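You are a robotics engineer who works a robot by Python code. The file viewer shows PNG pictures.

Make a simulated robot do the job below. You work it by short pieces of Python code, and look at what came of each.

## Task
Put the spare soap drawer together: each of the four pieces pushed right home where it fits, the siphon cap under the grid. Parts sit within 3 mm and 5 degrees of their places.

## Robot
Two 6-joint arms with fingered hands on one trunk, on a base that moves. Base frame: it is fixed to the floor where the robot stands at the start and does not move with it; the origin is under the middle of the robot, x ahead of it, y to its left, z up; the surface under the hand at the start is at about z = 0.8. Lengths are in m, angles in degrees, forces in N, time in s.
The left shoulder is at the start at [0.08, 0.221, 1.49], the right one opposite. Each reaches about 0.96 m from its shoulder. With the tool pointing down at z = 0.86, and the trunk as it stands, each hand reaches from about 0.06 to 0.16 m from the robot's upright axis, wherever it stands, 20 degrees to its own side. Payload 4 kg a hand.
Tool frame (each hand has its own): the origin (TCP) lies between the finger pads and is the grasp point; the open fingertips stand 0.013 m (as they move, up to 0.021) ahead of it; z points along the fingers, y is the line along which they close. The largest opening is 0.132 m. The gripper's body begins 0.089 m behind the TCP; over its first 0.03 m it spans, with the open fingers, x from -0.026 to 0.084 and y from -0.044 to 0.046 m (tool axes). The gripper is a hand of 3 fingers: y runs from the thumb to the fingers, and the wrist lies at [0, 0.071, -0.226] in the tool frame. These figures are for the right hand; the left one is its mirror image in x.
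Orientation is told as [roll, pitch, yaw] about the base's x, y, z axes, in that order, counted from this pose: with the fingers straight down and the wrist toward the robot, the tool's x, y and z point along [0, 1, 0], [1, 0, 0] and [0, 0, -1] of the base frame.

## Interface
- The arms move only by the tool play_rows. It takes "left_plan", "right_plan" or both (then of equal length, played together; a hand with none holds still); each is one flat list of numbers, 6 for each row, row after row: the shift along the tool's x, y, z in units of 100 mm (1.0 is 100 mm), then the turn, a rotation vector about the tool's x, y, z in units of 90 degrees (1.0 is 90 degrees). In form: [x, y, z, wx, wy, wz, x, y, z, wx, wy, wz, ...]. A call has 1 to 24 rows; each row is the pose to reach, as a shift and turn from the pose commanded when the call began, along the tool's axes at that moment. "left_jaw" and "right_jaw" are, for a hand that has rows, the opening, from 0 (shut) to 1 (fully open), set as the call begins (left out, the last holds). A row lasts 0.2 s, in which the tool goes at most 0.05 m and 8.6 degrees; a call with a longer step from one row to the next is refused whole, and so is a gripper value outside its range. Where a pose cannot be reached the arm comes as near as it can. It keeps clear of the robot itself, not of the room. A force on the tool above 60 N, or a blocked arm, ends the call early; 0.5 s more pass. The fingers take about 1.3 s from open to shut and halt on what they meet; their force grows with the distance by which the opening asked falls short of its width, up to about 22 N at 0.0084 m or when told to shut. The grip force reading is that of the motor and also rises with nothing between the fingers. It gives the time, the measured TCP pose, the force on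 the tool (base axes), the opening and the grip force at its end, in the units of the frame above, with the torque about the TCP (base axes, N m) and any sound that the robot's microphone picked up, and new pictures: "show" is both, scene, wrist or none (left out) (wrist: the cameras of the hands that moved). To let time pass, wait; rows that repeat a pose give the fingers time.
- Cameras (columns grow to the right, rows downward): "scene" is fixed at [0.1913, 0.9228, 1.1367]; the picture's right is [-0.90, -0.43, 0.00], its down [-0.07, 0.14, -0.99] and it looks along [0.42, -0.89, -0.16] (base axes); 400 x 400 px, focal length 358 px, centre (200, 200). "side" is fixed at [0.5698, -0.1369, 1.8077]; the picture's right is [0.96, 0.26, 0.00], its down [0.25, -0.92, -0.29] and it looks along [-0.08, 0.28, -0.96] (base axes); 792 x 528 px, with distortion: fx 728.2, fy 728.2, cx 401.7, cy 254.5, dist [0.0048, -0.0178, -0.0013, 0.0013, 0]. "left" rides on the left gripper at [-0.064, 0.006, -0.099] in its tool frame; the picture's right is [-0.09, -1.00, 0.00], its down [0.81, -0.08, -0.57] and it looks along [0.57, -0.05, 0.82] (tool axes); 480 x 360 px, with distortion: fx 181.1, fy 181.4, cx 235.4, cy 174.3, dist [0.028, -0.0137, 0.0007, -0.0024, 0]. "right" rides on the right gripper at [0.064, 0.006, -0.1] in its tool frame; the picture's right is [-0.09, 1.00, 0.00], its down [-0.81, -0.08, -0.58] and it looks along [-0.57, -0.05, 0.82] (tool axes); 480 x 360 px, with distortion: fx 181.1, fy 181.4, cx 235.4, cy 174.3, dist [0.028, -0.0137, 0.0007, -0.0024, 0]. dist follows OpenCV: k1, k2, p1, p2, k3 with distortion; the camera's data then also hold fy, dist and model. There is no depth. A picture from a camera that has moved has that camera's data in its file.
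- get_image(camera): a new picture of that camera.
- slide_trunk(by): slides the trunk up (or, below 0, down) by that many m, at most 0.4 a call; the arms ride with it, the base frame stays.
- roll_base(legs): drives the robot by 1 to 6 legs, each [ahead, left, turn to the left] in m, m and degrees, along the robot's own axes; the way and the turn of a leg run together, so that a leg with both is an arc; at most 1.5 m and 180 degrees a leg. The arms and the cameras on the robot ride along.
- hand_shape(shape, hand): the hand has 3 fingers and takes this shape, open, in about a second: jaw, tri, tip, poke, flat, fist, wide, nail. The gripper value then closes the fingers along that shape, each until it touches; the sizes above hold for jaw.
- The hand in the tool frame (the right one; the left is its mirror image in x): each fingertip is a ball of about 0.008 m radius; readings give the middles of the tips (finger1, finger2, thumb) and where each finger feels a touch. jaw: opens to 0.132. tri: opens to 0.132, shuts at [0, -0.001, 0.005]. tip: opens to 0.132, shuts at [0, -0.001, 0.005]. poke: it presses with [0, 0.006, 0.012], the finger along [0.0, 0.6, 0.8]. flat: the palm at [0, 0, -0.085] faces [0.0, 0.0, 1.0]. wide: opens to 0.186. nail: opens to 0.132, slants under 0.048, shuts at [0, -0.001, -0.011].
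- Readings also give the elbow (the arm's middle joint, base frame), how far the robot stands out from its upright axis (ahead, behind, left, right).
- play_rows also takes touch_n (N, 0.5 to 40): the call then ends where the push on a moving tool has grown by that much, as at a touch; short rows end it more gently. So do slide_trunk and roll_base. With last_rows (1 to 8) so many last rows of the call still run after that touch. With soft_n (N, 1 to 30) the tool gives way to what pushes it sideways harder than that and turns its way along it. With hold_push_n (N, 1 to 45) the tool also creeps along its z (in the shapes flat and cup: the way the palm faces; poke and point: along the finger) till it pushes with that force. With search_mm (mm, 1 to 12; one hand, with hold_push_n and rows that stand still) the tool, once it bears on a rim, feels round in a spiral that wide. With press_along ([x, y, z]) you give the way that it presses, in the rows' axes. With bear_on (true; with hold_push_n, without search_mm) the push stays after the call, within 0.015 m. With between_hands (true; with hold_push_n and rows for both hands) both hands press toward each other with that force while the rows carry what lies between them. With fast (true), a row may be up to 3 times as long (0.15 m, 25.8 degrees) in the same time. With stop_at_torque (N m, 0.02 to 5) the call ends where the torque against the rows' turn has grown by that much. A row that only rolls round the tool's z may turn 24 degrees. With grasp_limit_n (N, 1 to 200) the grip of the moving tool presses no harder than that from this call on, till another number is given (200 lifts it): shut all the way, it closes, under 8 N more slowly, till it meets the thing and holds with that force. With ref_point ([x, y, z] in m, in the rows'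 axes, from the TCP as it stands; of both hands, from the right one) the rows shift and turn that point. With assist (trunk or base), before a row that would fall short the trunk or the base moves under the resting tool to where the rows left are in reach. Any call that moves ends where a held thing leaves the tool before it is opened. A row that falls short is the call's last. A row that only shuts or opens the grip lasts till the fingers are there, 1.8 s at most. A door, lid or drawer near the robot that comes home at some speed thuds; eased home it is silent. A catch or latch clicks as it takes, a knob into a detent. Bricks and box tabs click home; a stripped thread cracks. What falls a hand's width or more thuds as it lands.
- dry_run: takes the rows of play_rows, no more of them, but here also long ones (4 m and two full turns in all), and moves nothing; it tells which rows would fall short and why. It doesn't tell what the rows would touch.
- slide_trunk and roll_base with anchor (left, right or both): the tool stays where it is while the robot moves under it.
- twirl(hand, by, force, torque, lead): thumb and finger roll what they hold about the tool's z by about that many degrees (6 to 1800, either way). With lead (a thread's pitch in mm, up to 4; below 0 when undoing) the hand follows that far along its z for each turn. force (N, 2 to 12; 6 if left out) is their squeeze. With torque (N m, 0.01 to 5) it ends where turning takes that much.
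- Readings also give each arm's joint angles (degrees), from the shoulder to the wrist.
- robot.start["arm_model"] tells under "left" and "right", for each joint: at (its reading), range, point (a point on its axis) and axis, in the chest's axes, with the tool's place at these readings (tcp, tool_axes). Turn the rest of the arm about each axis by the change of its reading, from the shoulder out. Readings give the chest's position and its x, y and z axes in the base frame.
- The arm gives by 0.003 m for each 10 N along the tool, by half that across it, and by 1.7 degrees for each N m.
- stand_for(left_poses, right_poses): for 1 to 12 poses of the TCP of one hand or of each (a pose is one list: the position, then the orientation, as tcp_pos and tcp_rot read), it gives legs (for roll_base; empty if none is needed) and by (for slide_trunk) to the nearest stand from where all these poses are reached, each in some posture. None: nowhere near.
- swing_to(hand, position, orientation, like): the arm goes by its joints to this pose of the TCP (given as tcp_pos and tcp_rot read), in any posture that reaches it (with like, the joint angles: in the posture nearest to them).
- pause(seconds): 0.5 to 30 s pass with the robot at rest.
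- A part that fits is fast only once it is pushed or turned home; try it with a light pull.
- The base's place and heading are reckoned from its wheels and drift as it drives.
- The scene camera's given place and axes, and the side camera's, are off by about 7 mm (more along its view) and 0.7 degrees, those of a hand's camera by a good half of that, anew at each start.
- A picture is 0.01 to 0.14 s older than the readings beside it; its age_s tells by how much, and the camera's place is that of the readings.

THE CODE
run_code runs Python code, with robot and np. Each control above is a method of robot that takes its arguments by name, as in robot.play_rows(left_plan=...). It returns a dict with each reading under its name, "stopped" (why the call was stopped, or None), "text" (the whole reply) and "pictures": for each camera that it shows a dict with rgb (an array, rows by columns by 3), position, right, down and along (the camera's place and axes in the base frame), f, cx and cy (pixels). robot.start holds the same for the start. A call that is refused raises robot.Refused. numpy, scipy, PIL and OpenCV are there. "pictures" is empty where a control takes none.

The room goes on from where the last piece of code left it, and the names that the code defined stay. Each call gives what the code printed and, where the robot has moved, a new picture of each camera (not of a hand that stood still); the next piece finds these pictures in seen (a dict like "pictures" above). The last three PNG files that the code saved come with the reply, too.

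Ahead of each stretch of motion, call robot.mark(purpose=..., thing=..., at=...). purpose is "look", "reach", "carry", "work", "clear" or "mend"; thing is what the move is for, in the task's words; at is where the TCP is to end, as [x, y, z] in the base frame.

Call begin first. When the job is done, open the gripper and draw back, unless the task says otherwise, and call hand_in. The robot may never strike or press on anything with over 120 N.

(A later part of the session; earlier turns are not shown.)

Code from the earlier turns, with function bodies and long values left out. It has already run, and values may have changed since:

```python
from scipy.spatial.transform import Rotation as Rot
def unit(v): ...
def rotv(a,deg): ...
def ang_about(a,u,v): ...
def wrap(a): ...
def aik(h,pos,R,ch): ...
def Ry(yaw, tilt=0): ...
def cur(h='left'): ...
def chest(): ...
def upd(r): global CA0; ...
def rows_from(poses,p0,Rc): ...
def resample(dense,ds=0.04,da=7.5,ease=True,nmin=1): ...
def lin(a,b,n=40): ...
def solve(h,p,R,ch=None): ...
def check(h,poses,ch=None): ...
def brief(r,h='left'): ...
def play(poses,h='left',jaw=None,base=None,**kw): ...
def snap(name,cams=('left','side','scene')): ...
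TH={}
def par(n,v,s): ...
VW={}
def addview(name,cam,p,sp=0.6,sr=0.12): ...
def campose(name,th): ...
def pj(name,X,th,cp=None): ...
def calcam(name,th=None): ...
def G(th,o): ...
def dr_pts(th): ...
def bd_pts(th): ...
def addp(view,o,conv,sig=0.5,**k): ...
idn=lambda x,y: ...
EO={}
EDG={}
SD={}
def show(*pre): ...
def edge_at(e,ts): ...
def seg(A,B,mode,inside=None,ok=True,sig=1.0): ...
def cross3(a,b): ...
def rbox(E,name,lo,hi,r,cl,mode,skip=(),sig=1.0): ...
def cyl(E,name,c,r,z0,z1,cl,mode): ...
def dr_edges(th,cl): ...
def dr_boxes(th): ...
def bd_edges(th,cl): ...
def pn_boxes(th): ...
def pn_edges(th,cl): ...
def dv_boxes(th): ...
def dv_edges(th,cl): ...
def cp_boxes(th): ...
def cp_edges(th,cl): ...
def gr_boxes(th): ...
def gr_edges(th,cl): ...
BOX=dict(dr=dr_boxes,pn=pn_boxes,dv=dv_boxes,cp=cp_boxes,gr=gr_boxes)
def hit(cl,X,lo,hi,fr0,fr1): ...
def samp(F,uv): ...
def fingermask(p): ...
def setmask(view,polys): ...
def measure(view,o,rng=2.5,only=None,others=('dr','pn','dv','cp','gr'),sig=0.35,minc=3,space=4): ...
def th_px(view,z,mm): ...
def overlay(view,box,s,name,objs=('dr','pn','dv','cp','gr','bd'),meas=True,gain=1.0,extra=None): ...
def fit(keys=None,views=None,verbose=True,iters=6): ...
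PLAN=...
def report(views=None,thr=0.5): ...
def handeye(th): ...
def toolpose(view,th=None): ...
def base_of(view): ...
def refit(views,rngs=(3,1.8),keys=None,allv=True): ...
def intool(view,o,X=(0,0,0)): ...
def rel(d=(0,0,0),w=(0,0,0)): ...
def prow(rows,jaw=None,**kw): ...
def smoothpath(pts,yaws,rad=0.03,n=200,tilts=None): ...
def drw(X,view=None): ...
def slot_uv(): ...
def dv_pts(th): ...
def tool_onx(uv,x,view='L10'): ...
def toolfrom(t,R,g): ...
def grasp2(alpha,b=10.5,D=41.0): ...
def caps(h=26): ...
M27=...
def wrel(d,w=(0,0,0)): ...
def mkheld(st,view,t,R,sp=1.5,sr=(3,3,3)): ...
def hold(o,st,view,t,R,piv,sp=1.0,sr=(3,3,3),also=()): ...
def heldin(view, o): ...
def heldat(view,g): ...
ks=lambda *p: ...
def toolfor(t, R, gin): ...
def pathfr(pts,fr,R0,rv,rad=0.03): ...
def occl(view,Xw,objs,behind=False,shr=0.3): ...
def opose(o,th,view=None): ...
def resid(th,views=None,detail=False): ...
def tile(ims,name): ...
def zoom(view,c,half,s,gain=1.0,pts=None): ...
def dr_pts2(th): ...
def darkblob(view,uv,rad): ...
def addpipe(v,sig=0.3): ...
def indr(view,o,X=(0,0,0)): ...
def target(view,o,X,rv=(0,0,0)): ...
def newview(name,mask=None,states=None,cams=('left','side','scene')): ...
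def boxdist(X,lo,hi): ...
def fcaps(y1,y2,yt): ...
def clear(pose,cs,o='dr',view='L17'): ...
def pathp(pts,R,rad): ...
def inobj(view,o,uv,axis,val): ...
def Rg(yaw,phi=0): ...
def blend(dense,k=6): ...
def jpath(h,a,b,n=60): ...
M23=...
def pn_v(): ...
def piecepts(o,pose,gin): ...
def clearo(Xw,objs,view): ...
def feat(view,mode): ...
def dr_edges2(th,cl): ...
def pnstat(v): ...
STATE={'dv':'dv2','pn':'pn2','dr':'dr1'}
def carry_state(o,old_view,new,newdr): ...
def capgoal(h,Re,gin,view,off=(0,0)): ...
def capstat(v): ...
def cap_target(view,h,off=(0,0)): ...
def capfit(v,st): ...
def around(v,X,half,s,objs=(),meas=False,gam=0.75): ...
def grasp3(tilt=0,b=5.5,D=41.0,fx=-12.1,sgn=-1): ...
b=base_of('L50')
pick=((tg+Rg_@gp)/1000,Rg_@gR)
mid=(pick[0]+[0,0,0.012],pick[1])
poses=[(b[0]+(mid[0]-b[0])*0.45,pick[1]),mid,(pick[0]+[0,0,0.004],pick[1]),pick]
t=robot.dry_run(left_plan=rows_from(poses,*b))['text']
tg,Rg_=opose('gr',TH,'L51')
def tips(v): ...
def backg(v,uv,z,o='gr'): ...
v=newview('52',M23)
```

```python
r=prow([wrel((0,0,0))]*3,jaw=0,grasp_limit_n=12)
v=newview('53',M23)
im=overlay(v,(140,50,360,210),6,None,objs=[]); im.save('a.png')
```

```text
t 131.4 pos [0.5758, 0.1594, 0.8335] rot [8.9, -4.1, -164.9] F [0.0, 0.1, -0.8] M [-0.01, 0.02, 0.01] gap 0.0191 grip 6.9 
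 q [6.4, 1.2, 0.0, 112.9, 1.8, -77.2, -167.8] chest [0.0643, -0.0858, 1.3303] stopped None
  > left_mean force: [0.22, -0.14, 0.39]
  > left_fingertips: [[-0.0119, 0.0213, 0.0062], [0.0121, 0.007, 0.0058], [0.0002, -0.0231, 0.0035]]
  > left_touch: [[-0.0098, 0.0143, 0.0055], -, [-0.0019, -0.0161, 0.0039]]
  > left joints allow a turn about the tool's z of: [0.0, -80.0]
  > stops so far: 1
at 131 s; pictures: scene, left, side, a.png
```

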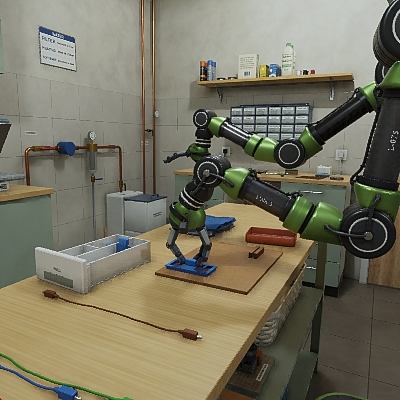

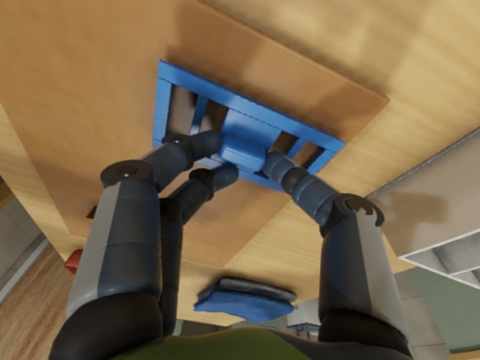

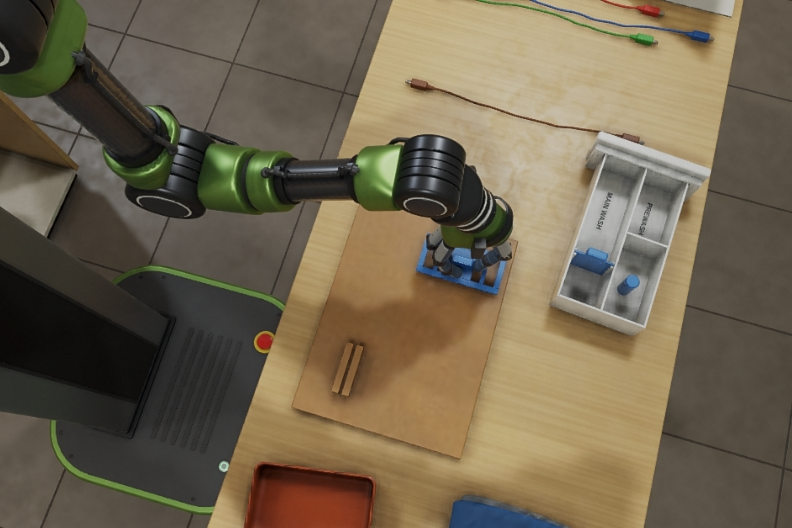

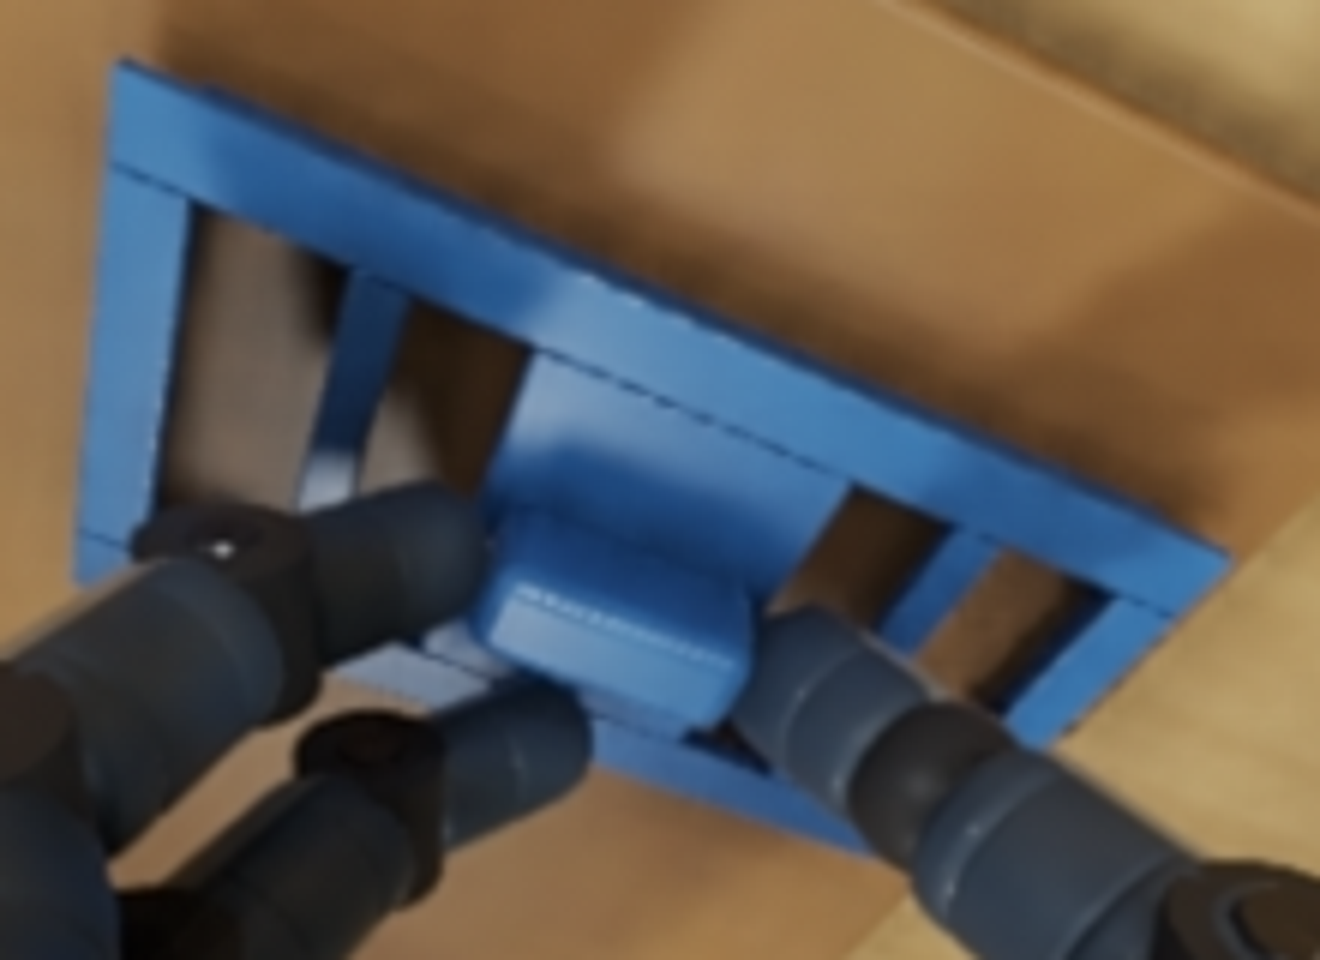

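```python
robot.mark(purpose='carry',thing='grid',at=[0.814,0.195,0.877])
r=prow([wrel((0,0,z)) for z in (2,6,13,24,38,50)])
v=newview('54',None)
im=overlay(v,(130,40,370,220),5.5,None,objs=[]); im.save('a.png')
```

```text
t 133.1 pos [0.5777, 0.1588, 0.8826] rot [8.9, -4.1, -164.9] F [-0.4, -0.4, -1.1] M [-0.02, -0.02, 0.0] gap 0.018 grip 12.5 
 q [6.3, 4.1, 0.0, 118.6, 1.7, -85.7, -167.4] chest [0.0645, -0.0858, 1.3303] stopped None
  > left_fingertips: [[-0.0111, 0.0218, 0.0061], [0.0119, -0.0011, 0.0008], [-0.0002, -0.0178, 0.0022]]
  > left_touch: [[-0.0103, 0.0168, 0.0046], -, [-0.0023, -0.012, 0.0029]]
  > left joints allow a turn about the tool's z of: [0.0, -70.0]
  > stops so far: 1
at 133 s; pictures: scene, left, side, a.png
```

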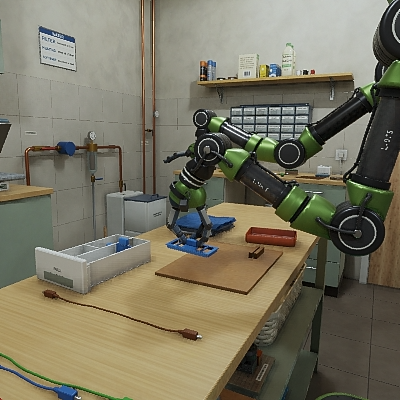

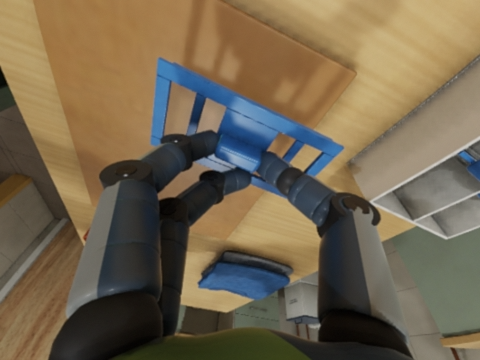

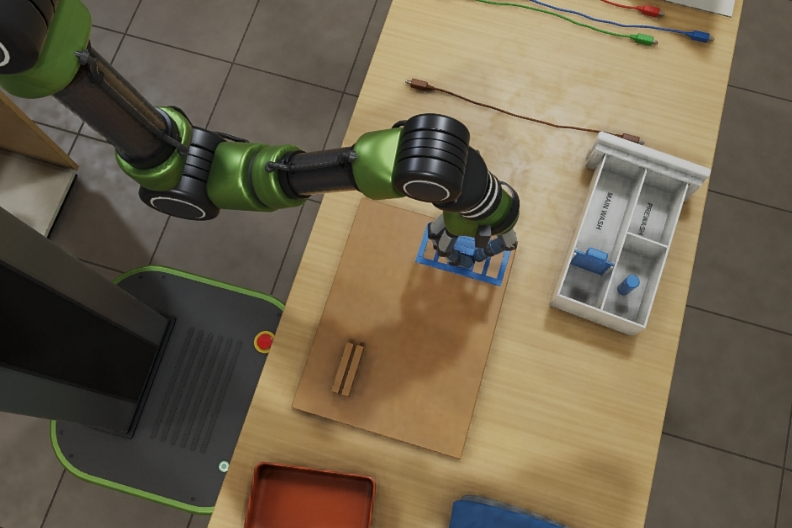

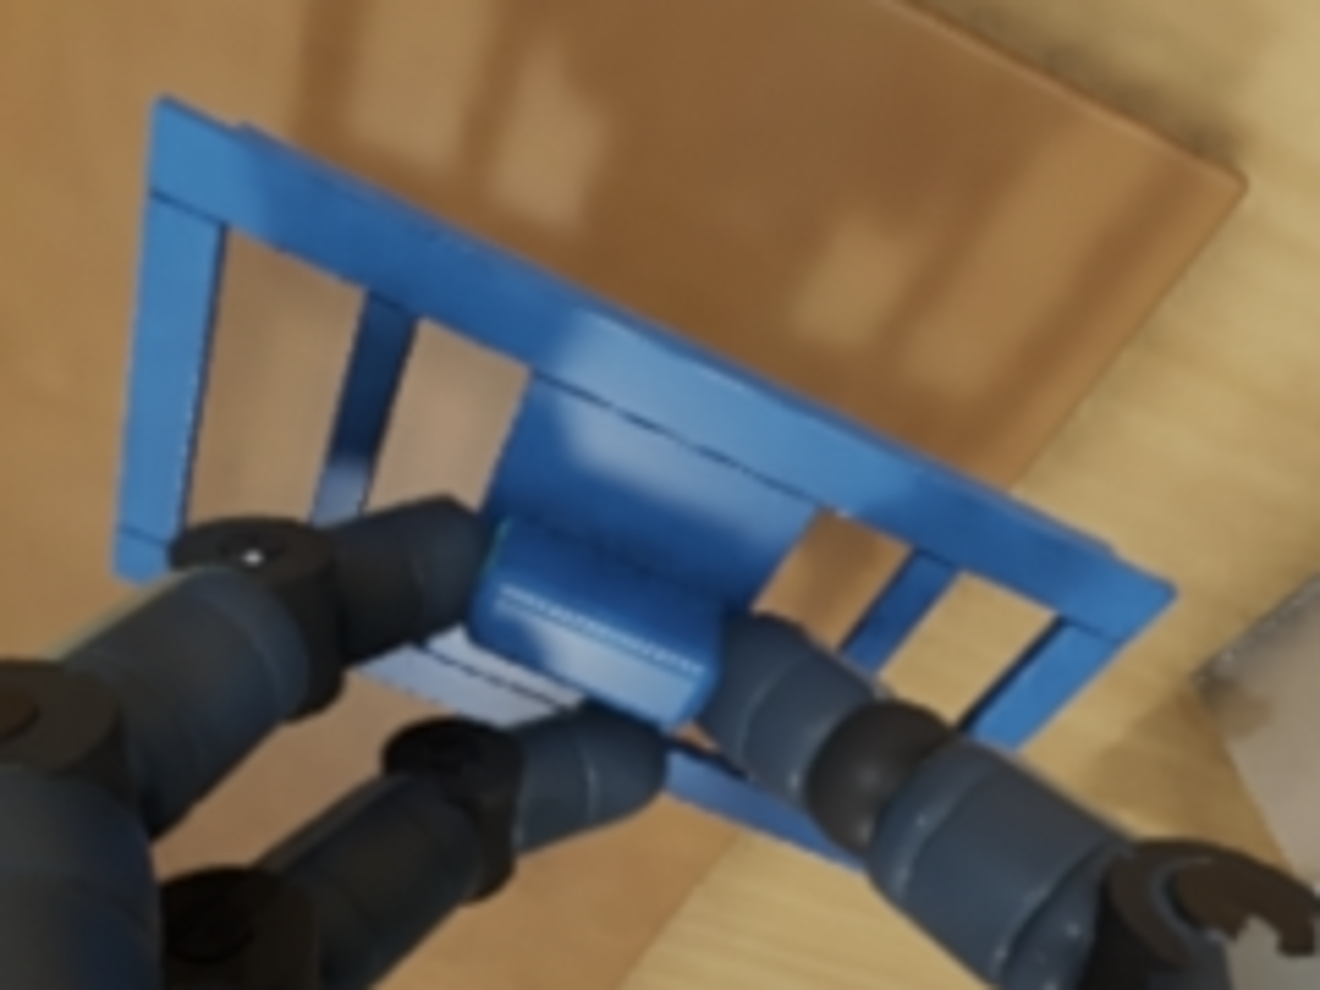

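```python
im=overlay('C_54',(155,225,235,270),16,None,objs=[]); im.point(lambda x:255*(x/255)**0.7).save('b.png')
```

```text
at 133 s; pictures: b.png
```

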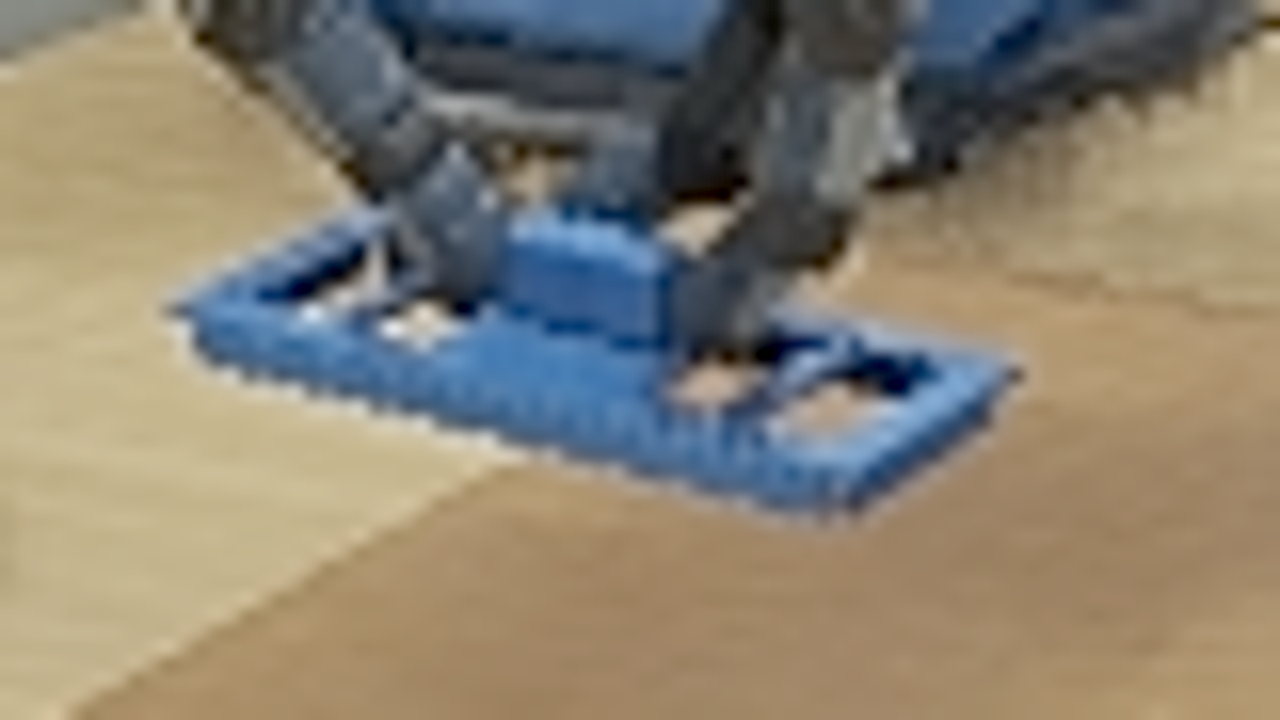

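```python
for k,v_,s in [('wy',21,1),('x1',18,1),('x2',31,1),('x3',37,1),('x4',52,1),('Ls',114,3),('Ws',55,3),('z0',0,0.01)]: par('gr.'+k,v_,s)
def gr_boxes(th):
    g=G(th,'gr'); B=[((-g.L/2,g.wy,g.z1),(g.L/2,g.W/2,g.z2)),((-g.Lt/2,-g.Tt/2,g.z2),(g.Lt/2,g.Tt/2,g.Ht)),((-g.L/2,-g.W/2,g.z1),(g.L/2,-g.wy,g.z2))]
    for a,b_ in((-g.L/2,-g.x4),(-g.x3,-g.x2),(-g.x1,g.x1),(g.x2,g.x3),(g.x4,g.L/2)): B.append(((a,-g.W/2,g.z1),(b_,g.W/2,g.z2)))
    ts=2.0
    B+=[((-g.Ls/2,g.Ws/2-ts,0),(g.Ls/2,g.Ws/2,g.z1)),((-g.Ls/2,-g.Ws/2,0),(g.Ls/2,-g.Ws/2+ts,g.z1)),((-g.Ls/2,-g.Ws/2,0),(-g.Ls/2+ts,g.Ws/2,g.z1)),((g.Ls/2-ts,-g.Ws/2,0),(g.Ls/2,g.Ws/2,g.z1))]
    return B
def gr_edges(th,cl):
    g=G(th,'gr'); E={}
    rbox(E,'p',(-g.L/2,-g.W/2,g.z1),(g.L/2,g.W/2,g.z2),0,cl,'blue')
    rbox(E,'s',(-g.Ls/2,-g.Ws/2,0),(g.Ls/2,g.Ws/2,g.z1),0,cl,'blue',skip=('z+',))
    for i,(a,b_) in enumerate(((-g.x4,-g.x3),(-g.x2,-g.x1),(g.x1,g.x2),(g.x3,g.x4))):
        E['w%dn'%i]=seg((a+1,g.wy,g.z2),(b_-1,g.wy,g.z2),'blue',np.array([0,1.,0]),cl[1]>g.wy)
        E['w%df'%i]=seg((a+1,-g.wy,g.z2),(b_-1,-g.wy,g.z2),'blue',np.array([0,-1.,0]),cl[1]<-g.wy)
        E['w%da'%i]=seg((a,-g.wy+6,g.z2),(a,g.wy-2,g.z2),'blue',np.array([-1.,0,0]),cl[0]<a)
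        E['w%db'%i]=seg((b_,-g.wy+6,g.z2),(b_,g.wy-2,g.z2),'blue',np.array([1.,0,0]),cl[0]>b_)
    return E
BOX['gr']=gr_boxes; EDG['gr']=gr_edges
MG=[[(140,150),(160,131),(190,132),(212,128),(221,135),(218,152),(192,165),(225,166),(240,166),(254,175),(250,186),(225,200),(190,225),(185,360),(60,360),(97,165)],[(256,168),(260,150),(276,150),(292,162),(305,167),(340,192),(385,205),(410,360),(313,360),(318,228),(280,195)]]
setmask('L54',MG)
gin=intool('L52','gr'); t,R=heldat('L54',gin)
# hand-picked corners give the start pose
from scipy.optimize import least_squares
g=G(TH,'gr'); P3=np.array([(-g.L/2,g.W/2,g.z2),(g.L/2,g.W/2,g.z2),(-g.L/2,-g.W/2,g.z2),(-g.x4,g.wy,g.z2),(-g.x1,g.wy,g.z2),(g.x1,g.wy,g.z2),(g.x4,g.wy,g.z2),(-g.x1,-g.wy,g.z2)])
Q=np.array([(158,104),(1172,596),(113,572),(225,225),(532,372),(818,507),(1068,617),(420,646)])/5.5+[130,40]
f=lambda x:(pj('L54',t+x[:3]+(P3-[0,0,21])@(R@Rot.from_rotvec(x[3:]).as_matrix()).T+R@np.array([0,0,21.]),TH)-Q).ravel()
s=least_squares(f,np.zeros(6)); print(s.x[:3].round(1),np.degrees(s.x[3:]).round(1),f(s.x).round(1))
R2=R@Rot.from_rotvec(s.x[3:]).as_matrix(); t2=t+s.x[:3]+R@np.array([0,0,21.])-R2@np.array([0,0,21.])
hold('gr','grB','L54',t2,R2,(0,0,21),sp=1.5,sr=(3,3,3),also=('S_54','C_54')); STATE['gr']='grB'
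PLAN['L54']=['gr','bd']
for _ in range(2): refit(['L54'],(2.0,1.5),ks('grB.','L54.','gr.Ls','gr.Ws'),False)
print([(k,round(TH[k],2)) for k in TH if k.startswith('gr')]); tips('L54')
overlay('L54',(140,45,360,210),6,'a.png',objs=['gr'])
```

```text
[-1.2 -1.4  0.8] [-0.7 -3.6 -1. ] [-0.  -0.8  0.4 -0.6  0.   0.1  0.1  0.6 -0.3  0.  -0.  -0.  -0.7  0.8  0.7  0. ]
rms 0.47 n 178 it 1
rms 0.43 n 189 it 1
rms 0.43 n 189 it 0
rms 0.43 n 189 it 0
[('gr.x', 574.33), ('gr.y', 163.2), ('gr.a', -1.34), ('gr.L', 119.79), ('gr.W', 59.51), ('gr.z1', 8.43), ('gr.z2', 10.39), ('gr.Lt', 28.3), ('gr.Tt', 11.5), ('gr.Ht', 26.0), ('gr.r', 2.0), ('grA.cx', 5.08), ('grA.cy', -15.06), ('grA.cz', 119.46), ('grA.r0', -0.67), ('grA.r1', -0.08), ('grA.r2', -0.09), ('gr.wy', 21.0), ('gr.x1', 18.0), ('gr.x2', 31.0), ('gr.x3', 37.0), ('gr.x4', 52.0), ('gr.Ls', 114.0), ('gr.Ws', 54.34), ('gr.z0', 0.0), ('grB.cx', 2.17), ('grB.cy', -12.73), ('grB.cz', 117.13), ('grB.r0', -0.47), ('grB.r1', 0.21), ('grB.r2', -0.01)]
f1c [-19.4  -0.4  19.7]
thc [22.5  0.4 17.2]
nail [32.1  7.2  4.9]
grid [575.3 162.6 859.8] [-1.2 -3.1 -2.3]
at 133 s; pictures: a.png
```

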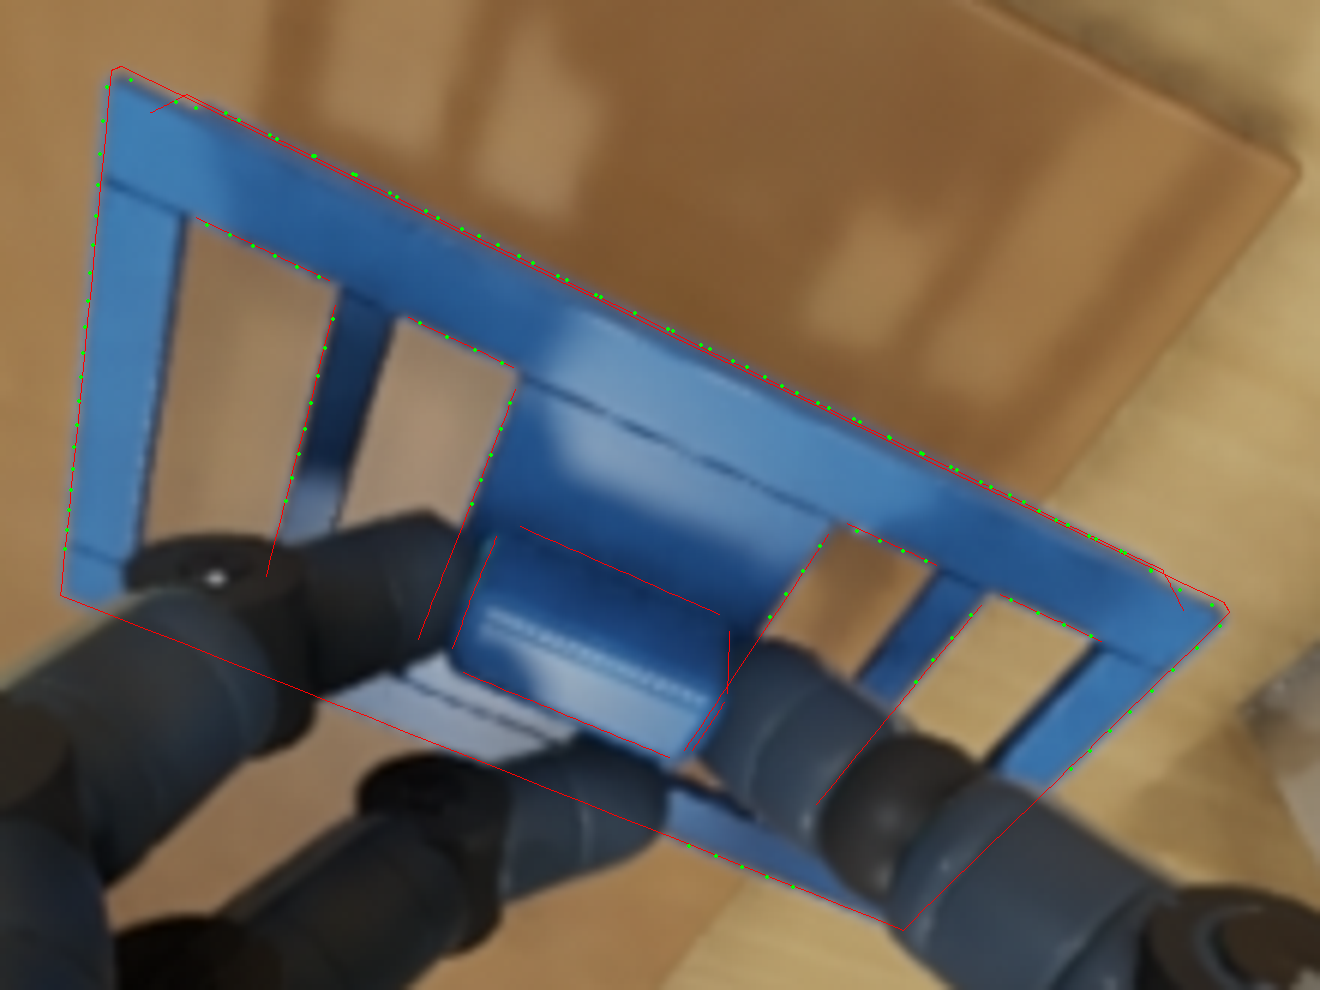

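```python
_ge=gr_edges
def gr_edges(th,cl):
    E=_ge(th,cl); g=G(th,'gr')
    # skirt sticks out past the rim as seen from here?
    a_r=(cl[1]-g.W/2)/(cl[2]-g.z1); a_s=(cl[1]-g.Ws/2)/(cl[2])
    if cl[1]>g.W/2 and (g.Ws/2+a_s*g.z1)>g.W/2-0.6:
        E['py+z-']['ok']=False
    elif 'sy+z-' in E: E['sy+z-']['ok']=False
    E['e1']=seg((-g.L/2+0.3,g.W/2,g.z1),(-g.L/2+5.0,g.W/2,g.z1),'blue',np.array([0,-1.,0]),cl[1]>g.W/2 and cl[2]<200 and abs(cl[1])<100)
    E['e2']=seg((g.L/2-5.5,g.W/2,g.z1),(g.L/2-0.3,g.W/2,g.z1),'blue',np.array([0,-1.,0]),cl[1]>g.W/2 and cl[2]<200 and abs(cl[1])<100)
    return E
EDG['gr']=gr_edges
for v in('L40','L41','L42','L22','L15','L16','L17','L0','L1','L2','L3'):
    pass
VW['L51']['states']['gr']='gr'
PLAN['C_50']=['gr']; PLAN['C_49']=['gr']; PLAN['S_49']=['gr']; PLAN['C_54']=['gr']; PLAN['S_54']=['gr']
setmask('C_54',[[(160,200),(220,200),(220,241),(206,245),(203,248),(197,248),(197,238),(187,238),(186,245),(179,243),(176,236)]])
setmask('S_54',[[(420,215),(522,215),(522,250),(505,255),(485,266),(470,272),(445,268),(432,258),(427,240)]])
setmask('S_49',[[(410,200),(520,220),(520,256),(470,250),(410,238)]])
dims=['gr.'+k for k in('x','y','a','L','W','z1','z2','wy','x1','x2','x3','x4','Ls','Ws')]
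vs=['L50','L51','L52','L54','C_49','C_50','S_49','S1','C','C_54','S_54']
PLAN['L51']=['gr']
for _ in range(2): refit(vs,(1.8,1.3),dims+ks('grB.','L50.','L51.','L52.','L54.'),False)
print([(k,round(TH[k],2),round(SD[k],2)) for k in dims+ks('grB.')]); tips('L54')
overlay('L54',(140,45,360,210),6,'a.png',objs=['gr'])
tile([overlay('C_54',(160,230,225,265),11,None,objs=['gr']),overlay('S_54',(410,230,515,295),6,None,objs=['gr'])],'b.png')
```

```text
rms 0.46 n 1284 it 2
rms 0.42 n 1302 it 1
rms 0.46 n 1310 it 1
rms 0.43 n 1302 it 1
[('gr.x', 574.48, np.float64(0.08)), ('gr.y', 163.38, np.float64(0.11)), ('gr.a', -1.39, np.float64(0.07)), ('gr.L', 119.75, np.float64(0.18)), ('gr.W', 58.47, np.float64(0.25)), ('gr.z1', 6.14, np.float64(0.41)), ('gr.z2', 10.53, np.float64(0.18)), ('gr.wy', 21.77, np.float64(0.1)), ('gr.x1', 17.87, np.float64(0.07)), ('gr.x2', 31.0, np.float64(1.0)), ('gr.x3', 36.85, np.float64(0.07)), ('gr.x4', 52.25, np.float64(0.3)), ('gr.Ls', 111.15, np.float64(0.5)), ('gr.Ws', 55.85, np.float64(0.21)), ('grB.cx', 1.75, np.float64(0.09)), ('grB.cy', -12.27, np.float64(0.12)), ('grB.cz', 117.75, np.float64(0.22)), ('grB.r0', 0.04, np.float64(0.31)), ('grB.r1', 0.04, np.float64(0.17)), ('grB.r2', 0.07, np.float64(0.09))]
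f1c [-19.3   0.5  19.9]
thc [22.6  1.2 17.3]
nail [32.2  7.8  4.9]
grid [575.4 161.8 860.1] [-0.7 -3.3 -2.2]
at 133 s; pictures: a.png, b.png
```

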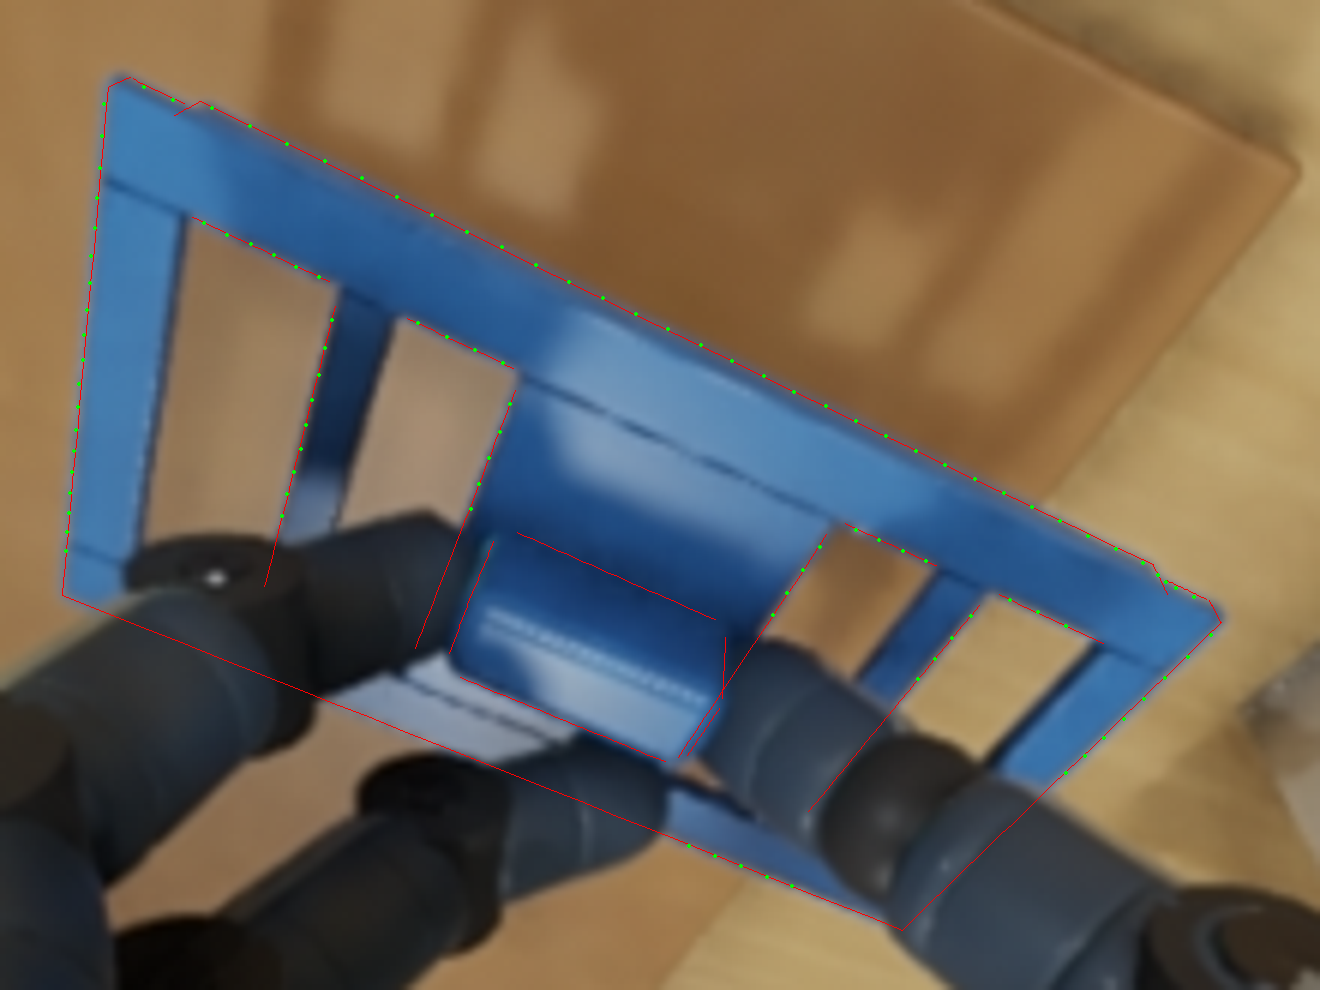

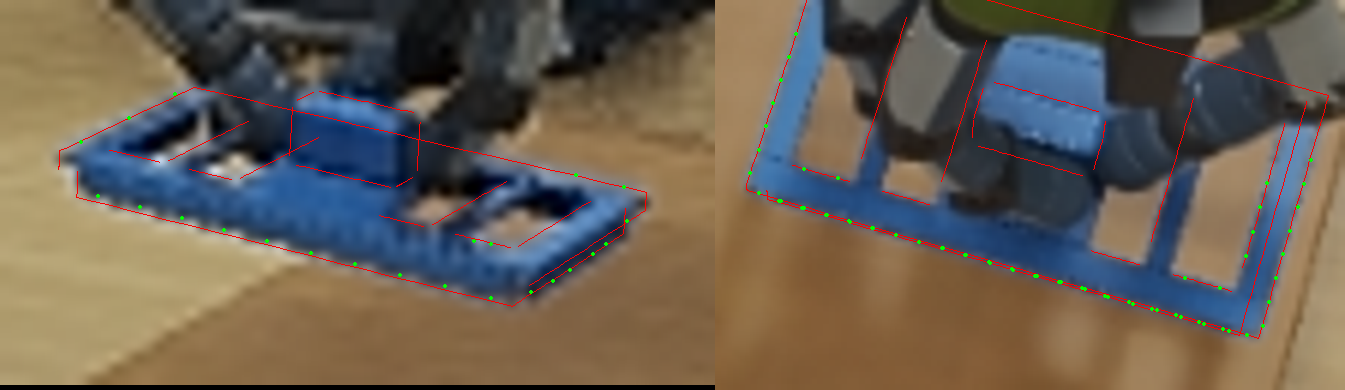

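```python
overlay('L49',(160,80,340,190),7,'a.png',objs=['dr'])
BAY=np.array([30.3,-55.4]); H=TH['dr.H']
b=base_of('L54'); hov=target('L54','gr',(*BAY,H+12),(0,0,90)); seat=target('L54','gr',(*BAY,H-9),(0,0,90))
check('left',[hov,seat,(seat[0]-[0,0,0.01],seat[1])])
rv=Rot.from_matrix(hov[1]@b[1].T).as_rotvec(); print(np.degrees(rv).round(1))
dense=pathfr([b[0],[0.61,0.163,0.915],[0.70,0.178,0.93],[0.785,0.191,0.928],hov[0]+[0,0,0.022],hov[0]],[0,0.12,0.55,0.92,1,1],b[1],rv,0.015)
poses=resample(dense,0.03,6.5)
gin=heldin('L54','gr')
print([min(clearo(piecepts('gr',p,gin),('dr','dv','pn'),'L54').values()) for p in poses])
t=robot.dry_run(left_plan=rows_from(poses,*b))['text']; print(len(poses),t[:200])
```

```text
[0.814 0.197 0.894] [  7.  -7. -78.] mg 19 slack 33 [  1.  50.   0.  47. -34. -96. -80.]
[0.814 0.197 0.873] [  7.  -7. -78.] mg 22 slack 26 [  1.  50.   0.  43. -34. -93. -78.]
[0.814 0.197 0.863] [  7.  -7. -78.] mg 24 slack 23 [  1.  51.   0.  41. -33. -91. -77.]
[-1.9  3.2 86.6]
[71, 59, 50, 44, 43, 35, 32, 31, 30, 31, 29, 28, 25, 21, 12]
15 every row is in reach
left fingertips at the last pose, as now bent (base frame): [[0.807, 0.173, 0.888], [0.825, 0.201, 0.894], [0.81, 0.214, 0.888]]
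at 133 s; pictures: scene, side, a.png
```

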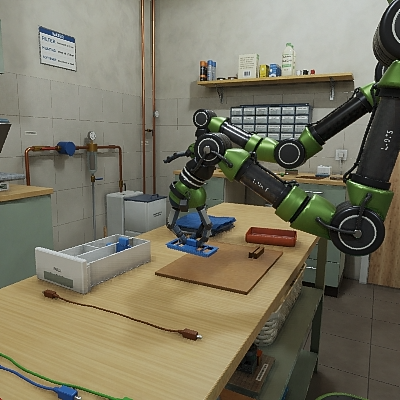

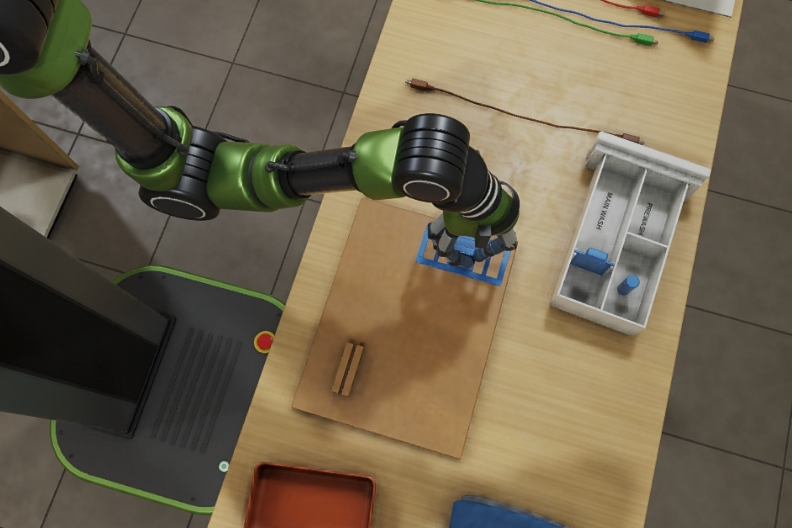

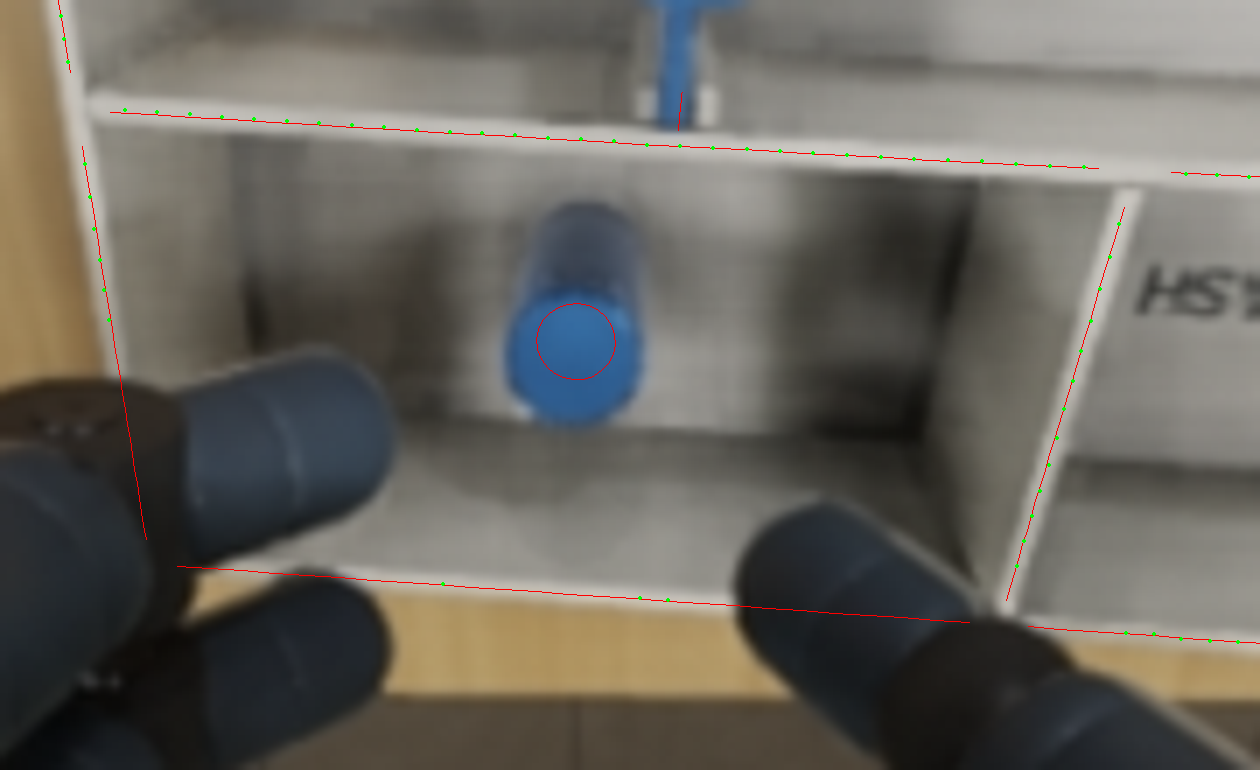

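```python
BAY=np.array([30.25,-55.0])
r=play(poses,base=b)
v=newview('55',MG); PLAN[v]=['dr','gr']
refit([v],(3,2,1.3),ks('L55.'),False)
def gstat(v):
    X,rv=indr(v,'gr'); td,Rd=opose('dr',TH,v); t,R=opose('gr',TH,v); e=np.degrees(Rot.from_matrix(Rd.T@R@rotv([0,0,1],-90)).as_rotvec())
    print('grid-bay',(X-[*BAY,TH['dr.H']]).round(2),'rot about u,v,z',e.round(2))
gstat(v)
overlay(v,(130,45,370,215),5.5,'a.png',objs=['gr','dr'])
```

```text
t 136.7 pos [0.8128, 0.1987, 0.8926] rot [7.4, -7.0, -78.2] F [-0.3, -1.2, -0.5] M [0.04, -0.03, 0.02] gap 0.0167 grip 12.2 
 q [1.1, 48.2, 0.0, 51.1, -34.1, -97.7, -81.4] chest [0.0673, -0.0853, 1.331] stopped None
  > left_fingertips: [[-0.0118, 0.0213, 0.0061], [0.0118, -0.0021, 0.001], [0.0002, -0.0185, 0.0033]]
  > left_touch: [[-0.0096, 0.0158, 0.0045], -, [-0.0024, -0.013, 0.0035]]
  > left joints allow a turn about the tool's z of: [90.0, -40.0]
  > stops so far: 1
rms 0.97 n 197 it 1
rms 0.96 n 198 it 1
rms 0.86 n 193 it 0
grid-bay [ 0.52  0.8  11.85] rot about u,v,z [ 0.16 -0.1   0.18]
at 137 s; pictures: scene, left, side, a.png
```

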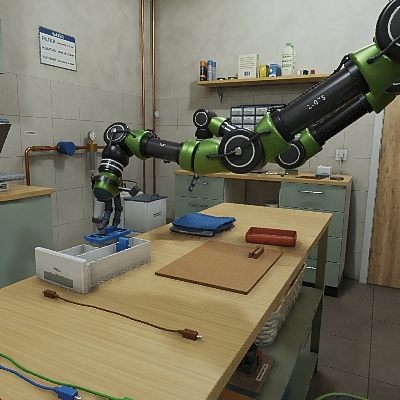

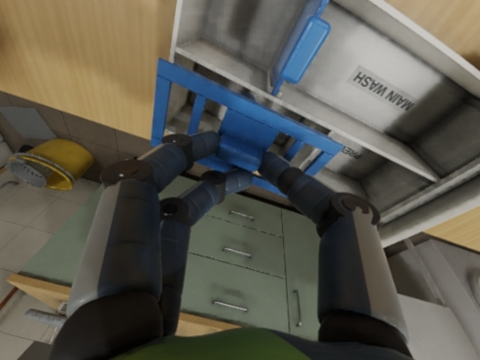

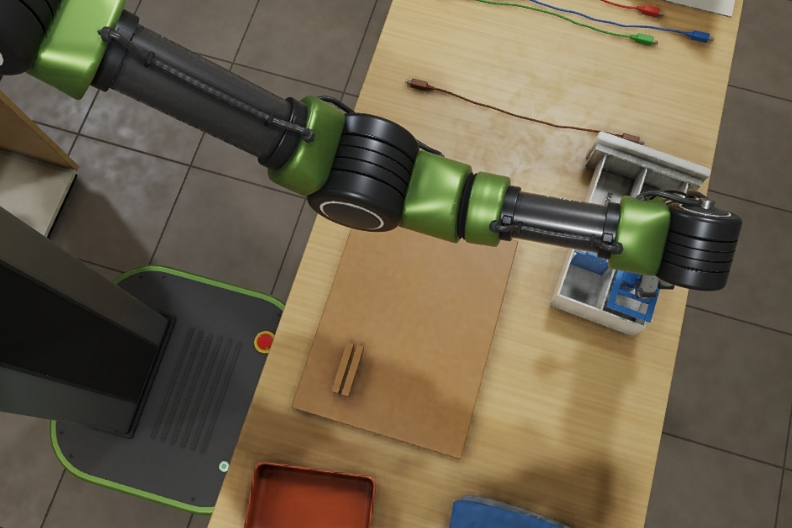

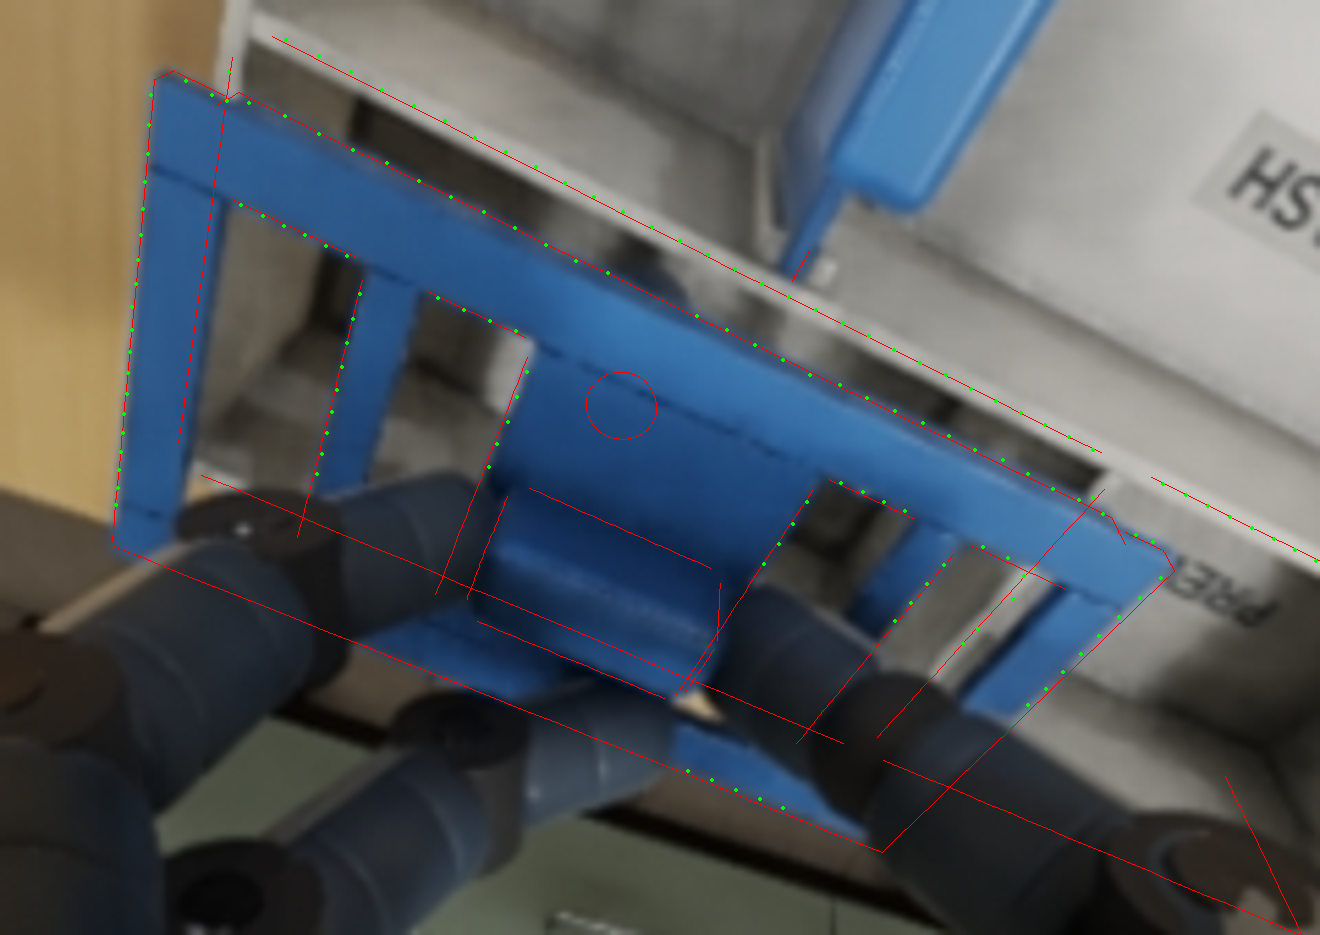

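```python
t,R=opose('gr',TH,'L55'); hold('gr','grC','L55',t,R,(0,0,21),sp=0.6,sr=(1.5,0.7,0.7),also=('S_55','C_55')); STATE['gr']='grC'
refit(['L55'],(1.8,1.3),ks('L55.','grC.'),False); gstat('L55')
print([(k,round(TH[k],2)) for k in ks('L55.','grC.r')])
def edres(v,o):
    t,R=opose(o,TH,v); cp=campose(v,TH); E=EDG[o](TH,R.T@(cp[0]-t))
    for n,ts,Q,N,sg in EO.get((v,o),[]):
        uv=pj(v,t+edge_at(E[n],ts)@R.T,TH,cp); d=((Q-uv)*N).sum(1); print(' ',o,n,len(ts),'mean %.2f sd %.2f'%(d.mean(),d.std()))
edres('L55','dr'); edres('L55','gr')
overlay('L55',(0,0,480,260),2.8,'a.png',objs=['gr','dr'])
tile([overlay('C_55',(75,220,160,275),8,None,objs=['gr','dr']),overlay('S_55',(590,255,675,340),6,None,objs=['gr','dr'])],'b.png')
```

```text
rms 0.59 n 202 it 1
rms 0.46 n 197 it 1
grid-bay [ 0.56  0.92 11.4 ] rot about u,v,z [-0.75 -0.05  0.21]
[('L55.p0', 0.96), ('L55.r0', -0.04), ('L55.p1', 0.83), ('L55.r1', 0.13), ('L55.p2', 0.82), ('L55.r2', -0.15), ('grC.r0', 0.05), ('grC.r1', 0.91), ('grC.r2', 0.03)]
  dr fbmb 2 mean -0.07 sd 0.20
  dr mbnb 10 mean -0.03 sd 0.05
  dr mbmc 30 mean -0.23 sd 0.19
  dr mcmf 28 mean 0.21 sd 0.28
  dr nbnf 9 mean 0.01 sd 0.05
  dr mcfc 6 mean -0.15 sd 0.50
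  gr py-z+ 5 mean -0.03 sd 0.04
  gr px-z+ 19 mean -0.16 sd 0.11
  gr px+z+ 8 mean -0.04 sd 0.12
  gr sy+z- 28 mean 0.06 sd 0.30
  gr sx+y+ 2 mean -0.25 sd 0.40
  gr w0n 6 mean -0.03 sd 0.11
  gr w0b 9 mean -0.06 sd 0.17
  gr w1n 4 mean 0.05 sd 0.17
  gr w2n 4 mean -0.00 sd 0.11
  gr w2a 4 mean -0.22 sd 0.13
  gr w3n 3 mean 0.03 sd 0.10
  gr w3a 4 mean -0.13 sd 0.11
  gr e1 2 mean 0.33 sd 0.20
  gr e2 2 mean 0.28 sd 0.05
at 137 s; pictures: a.png, b.png
```

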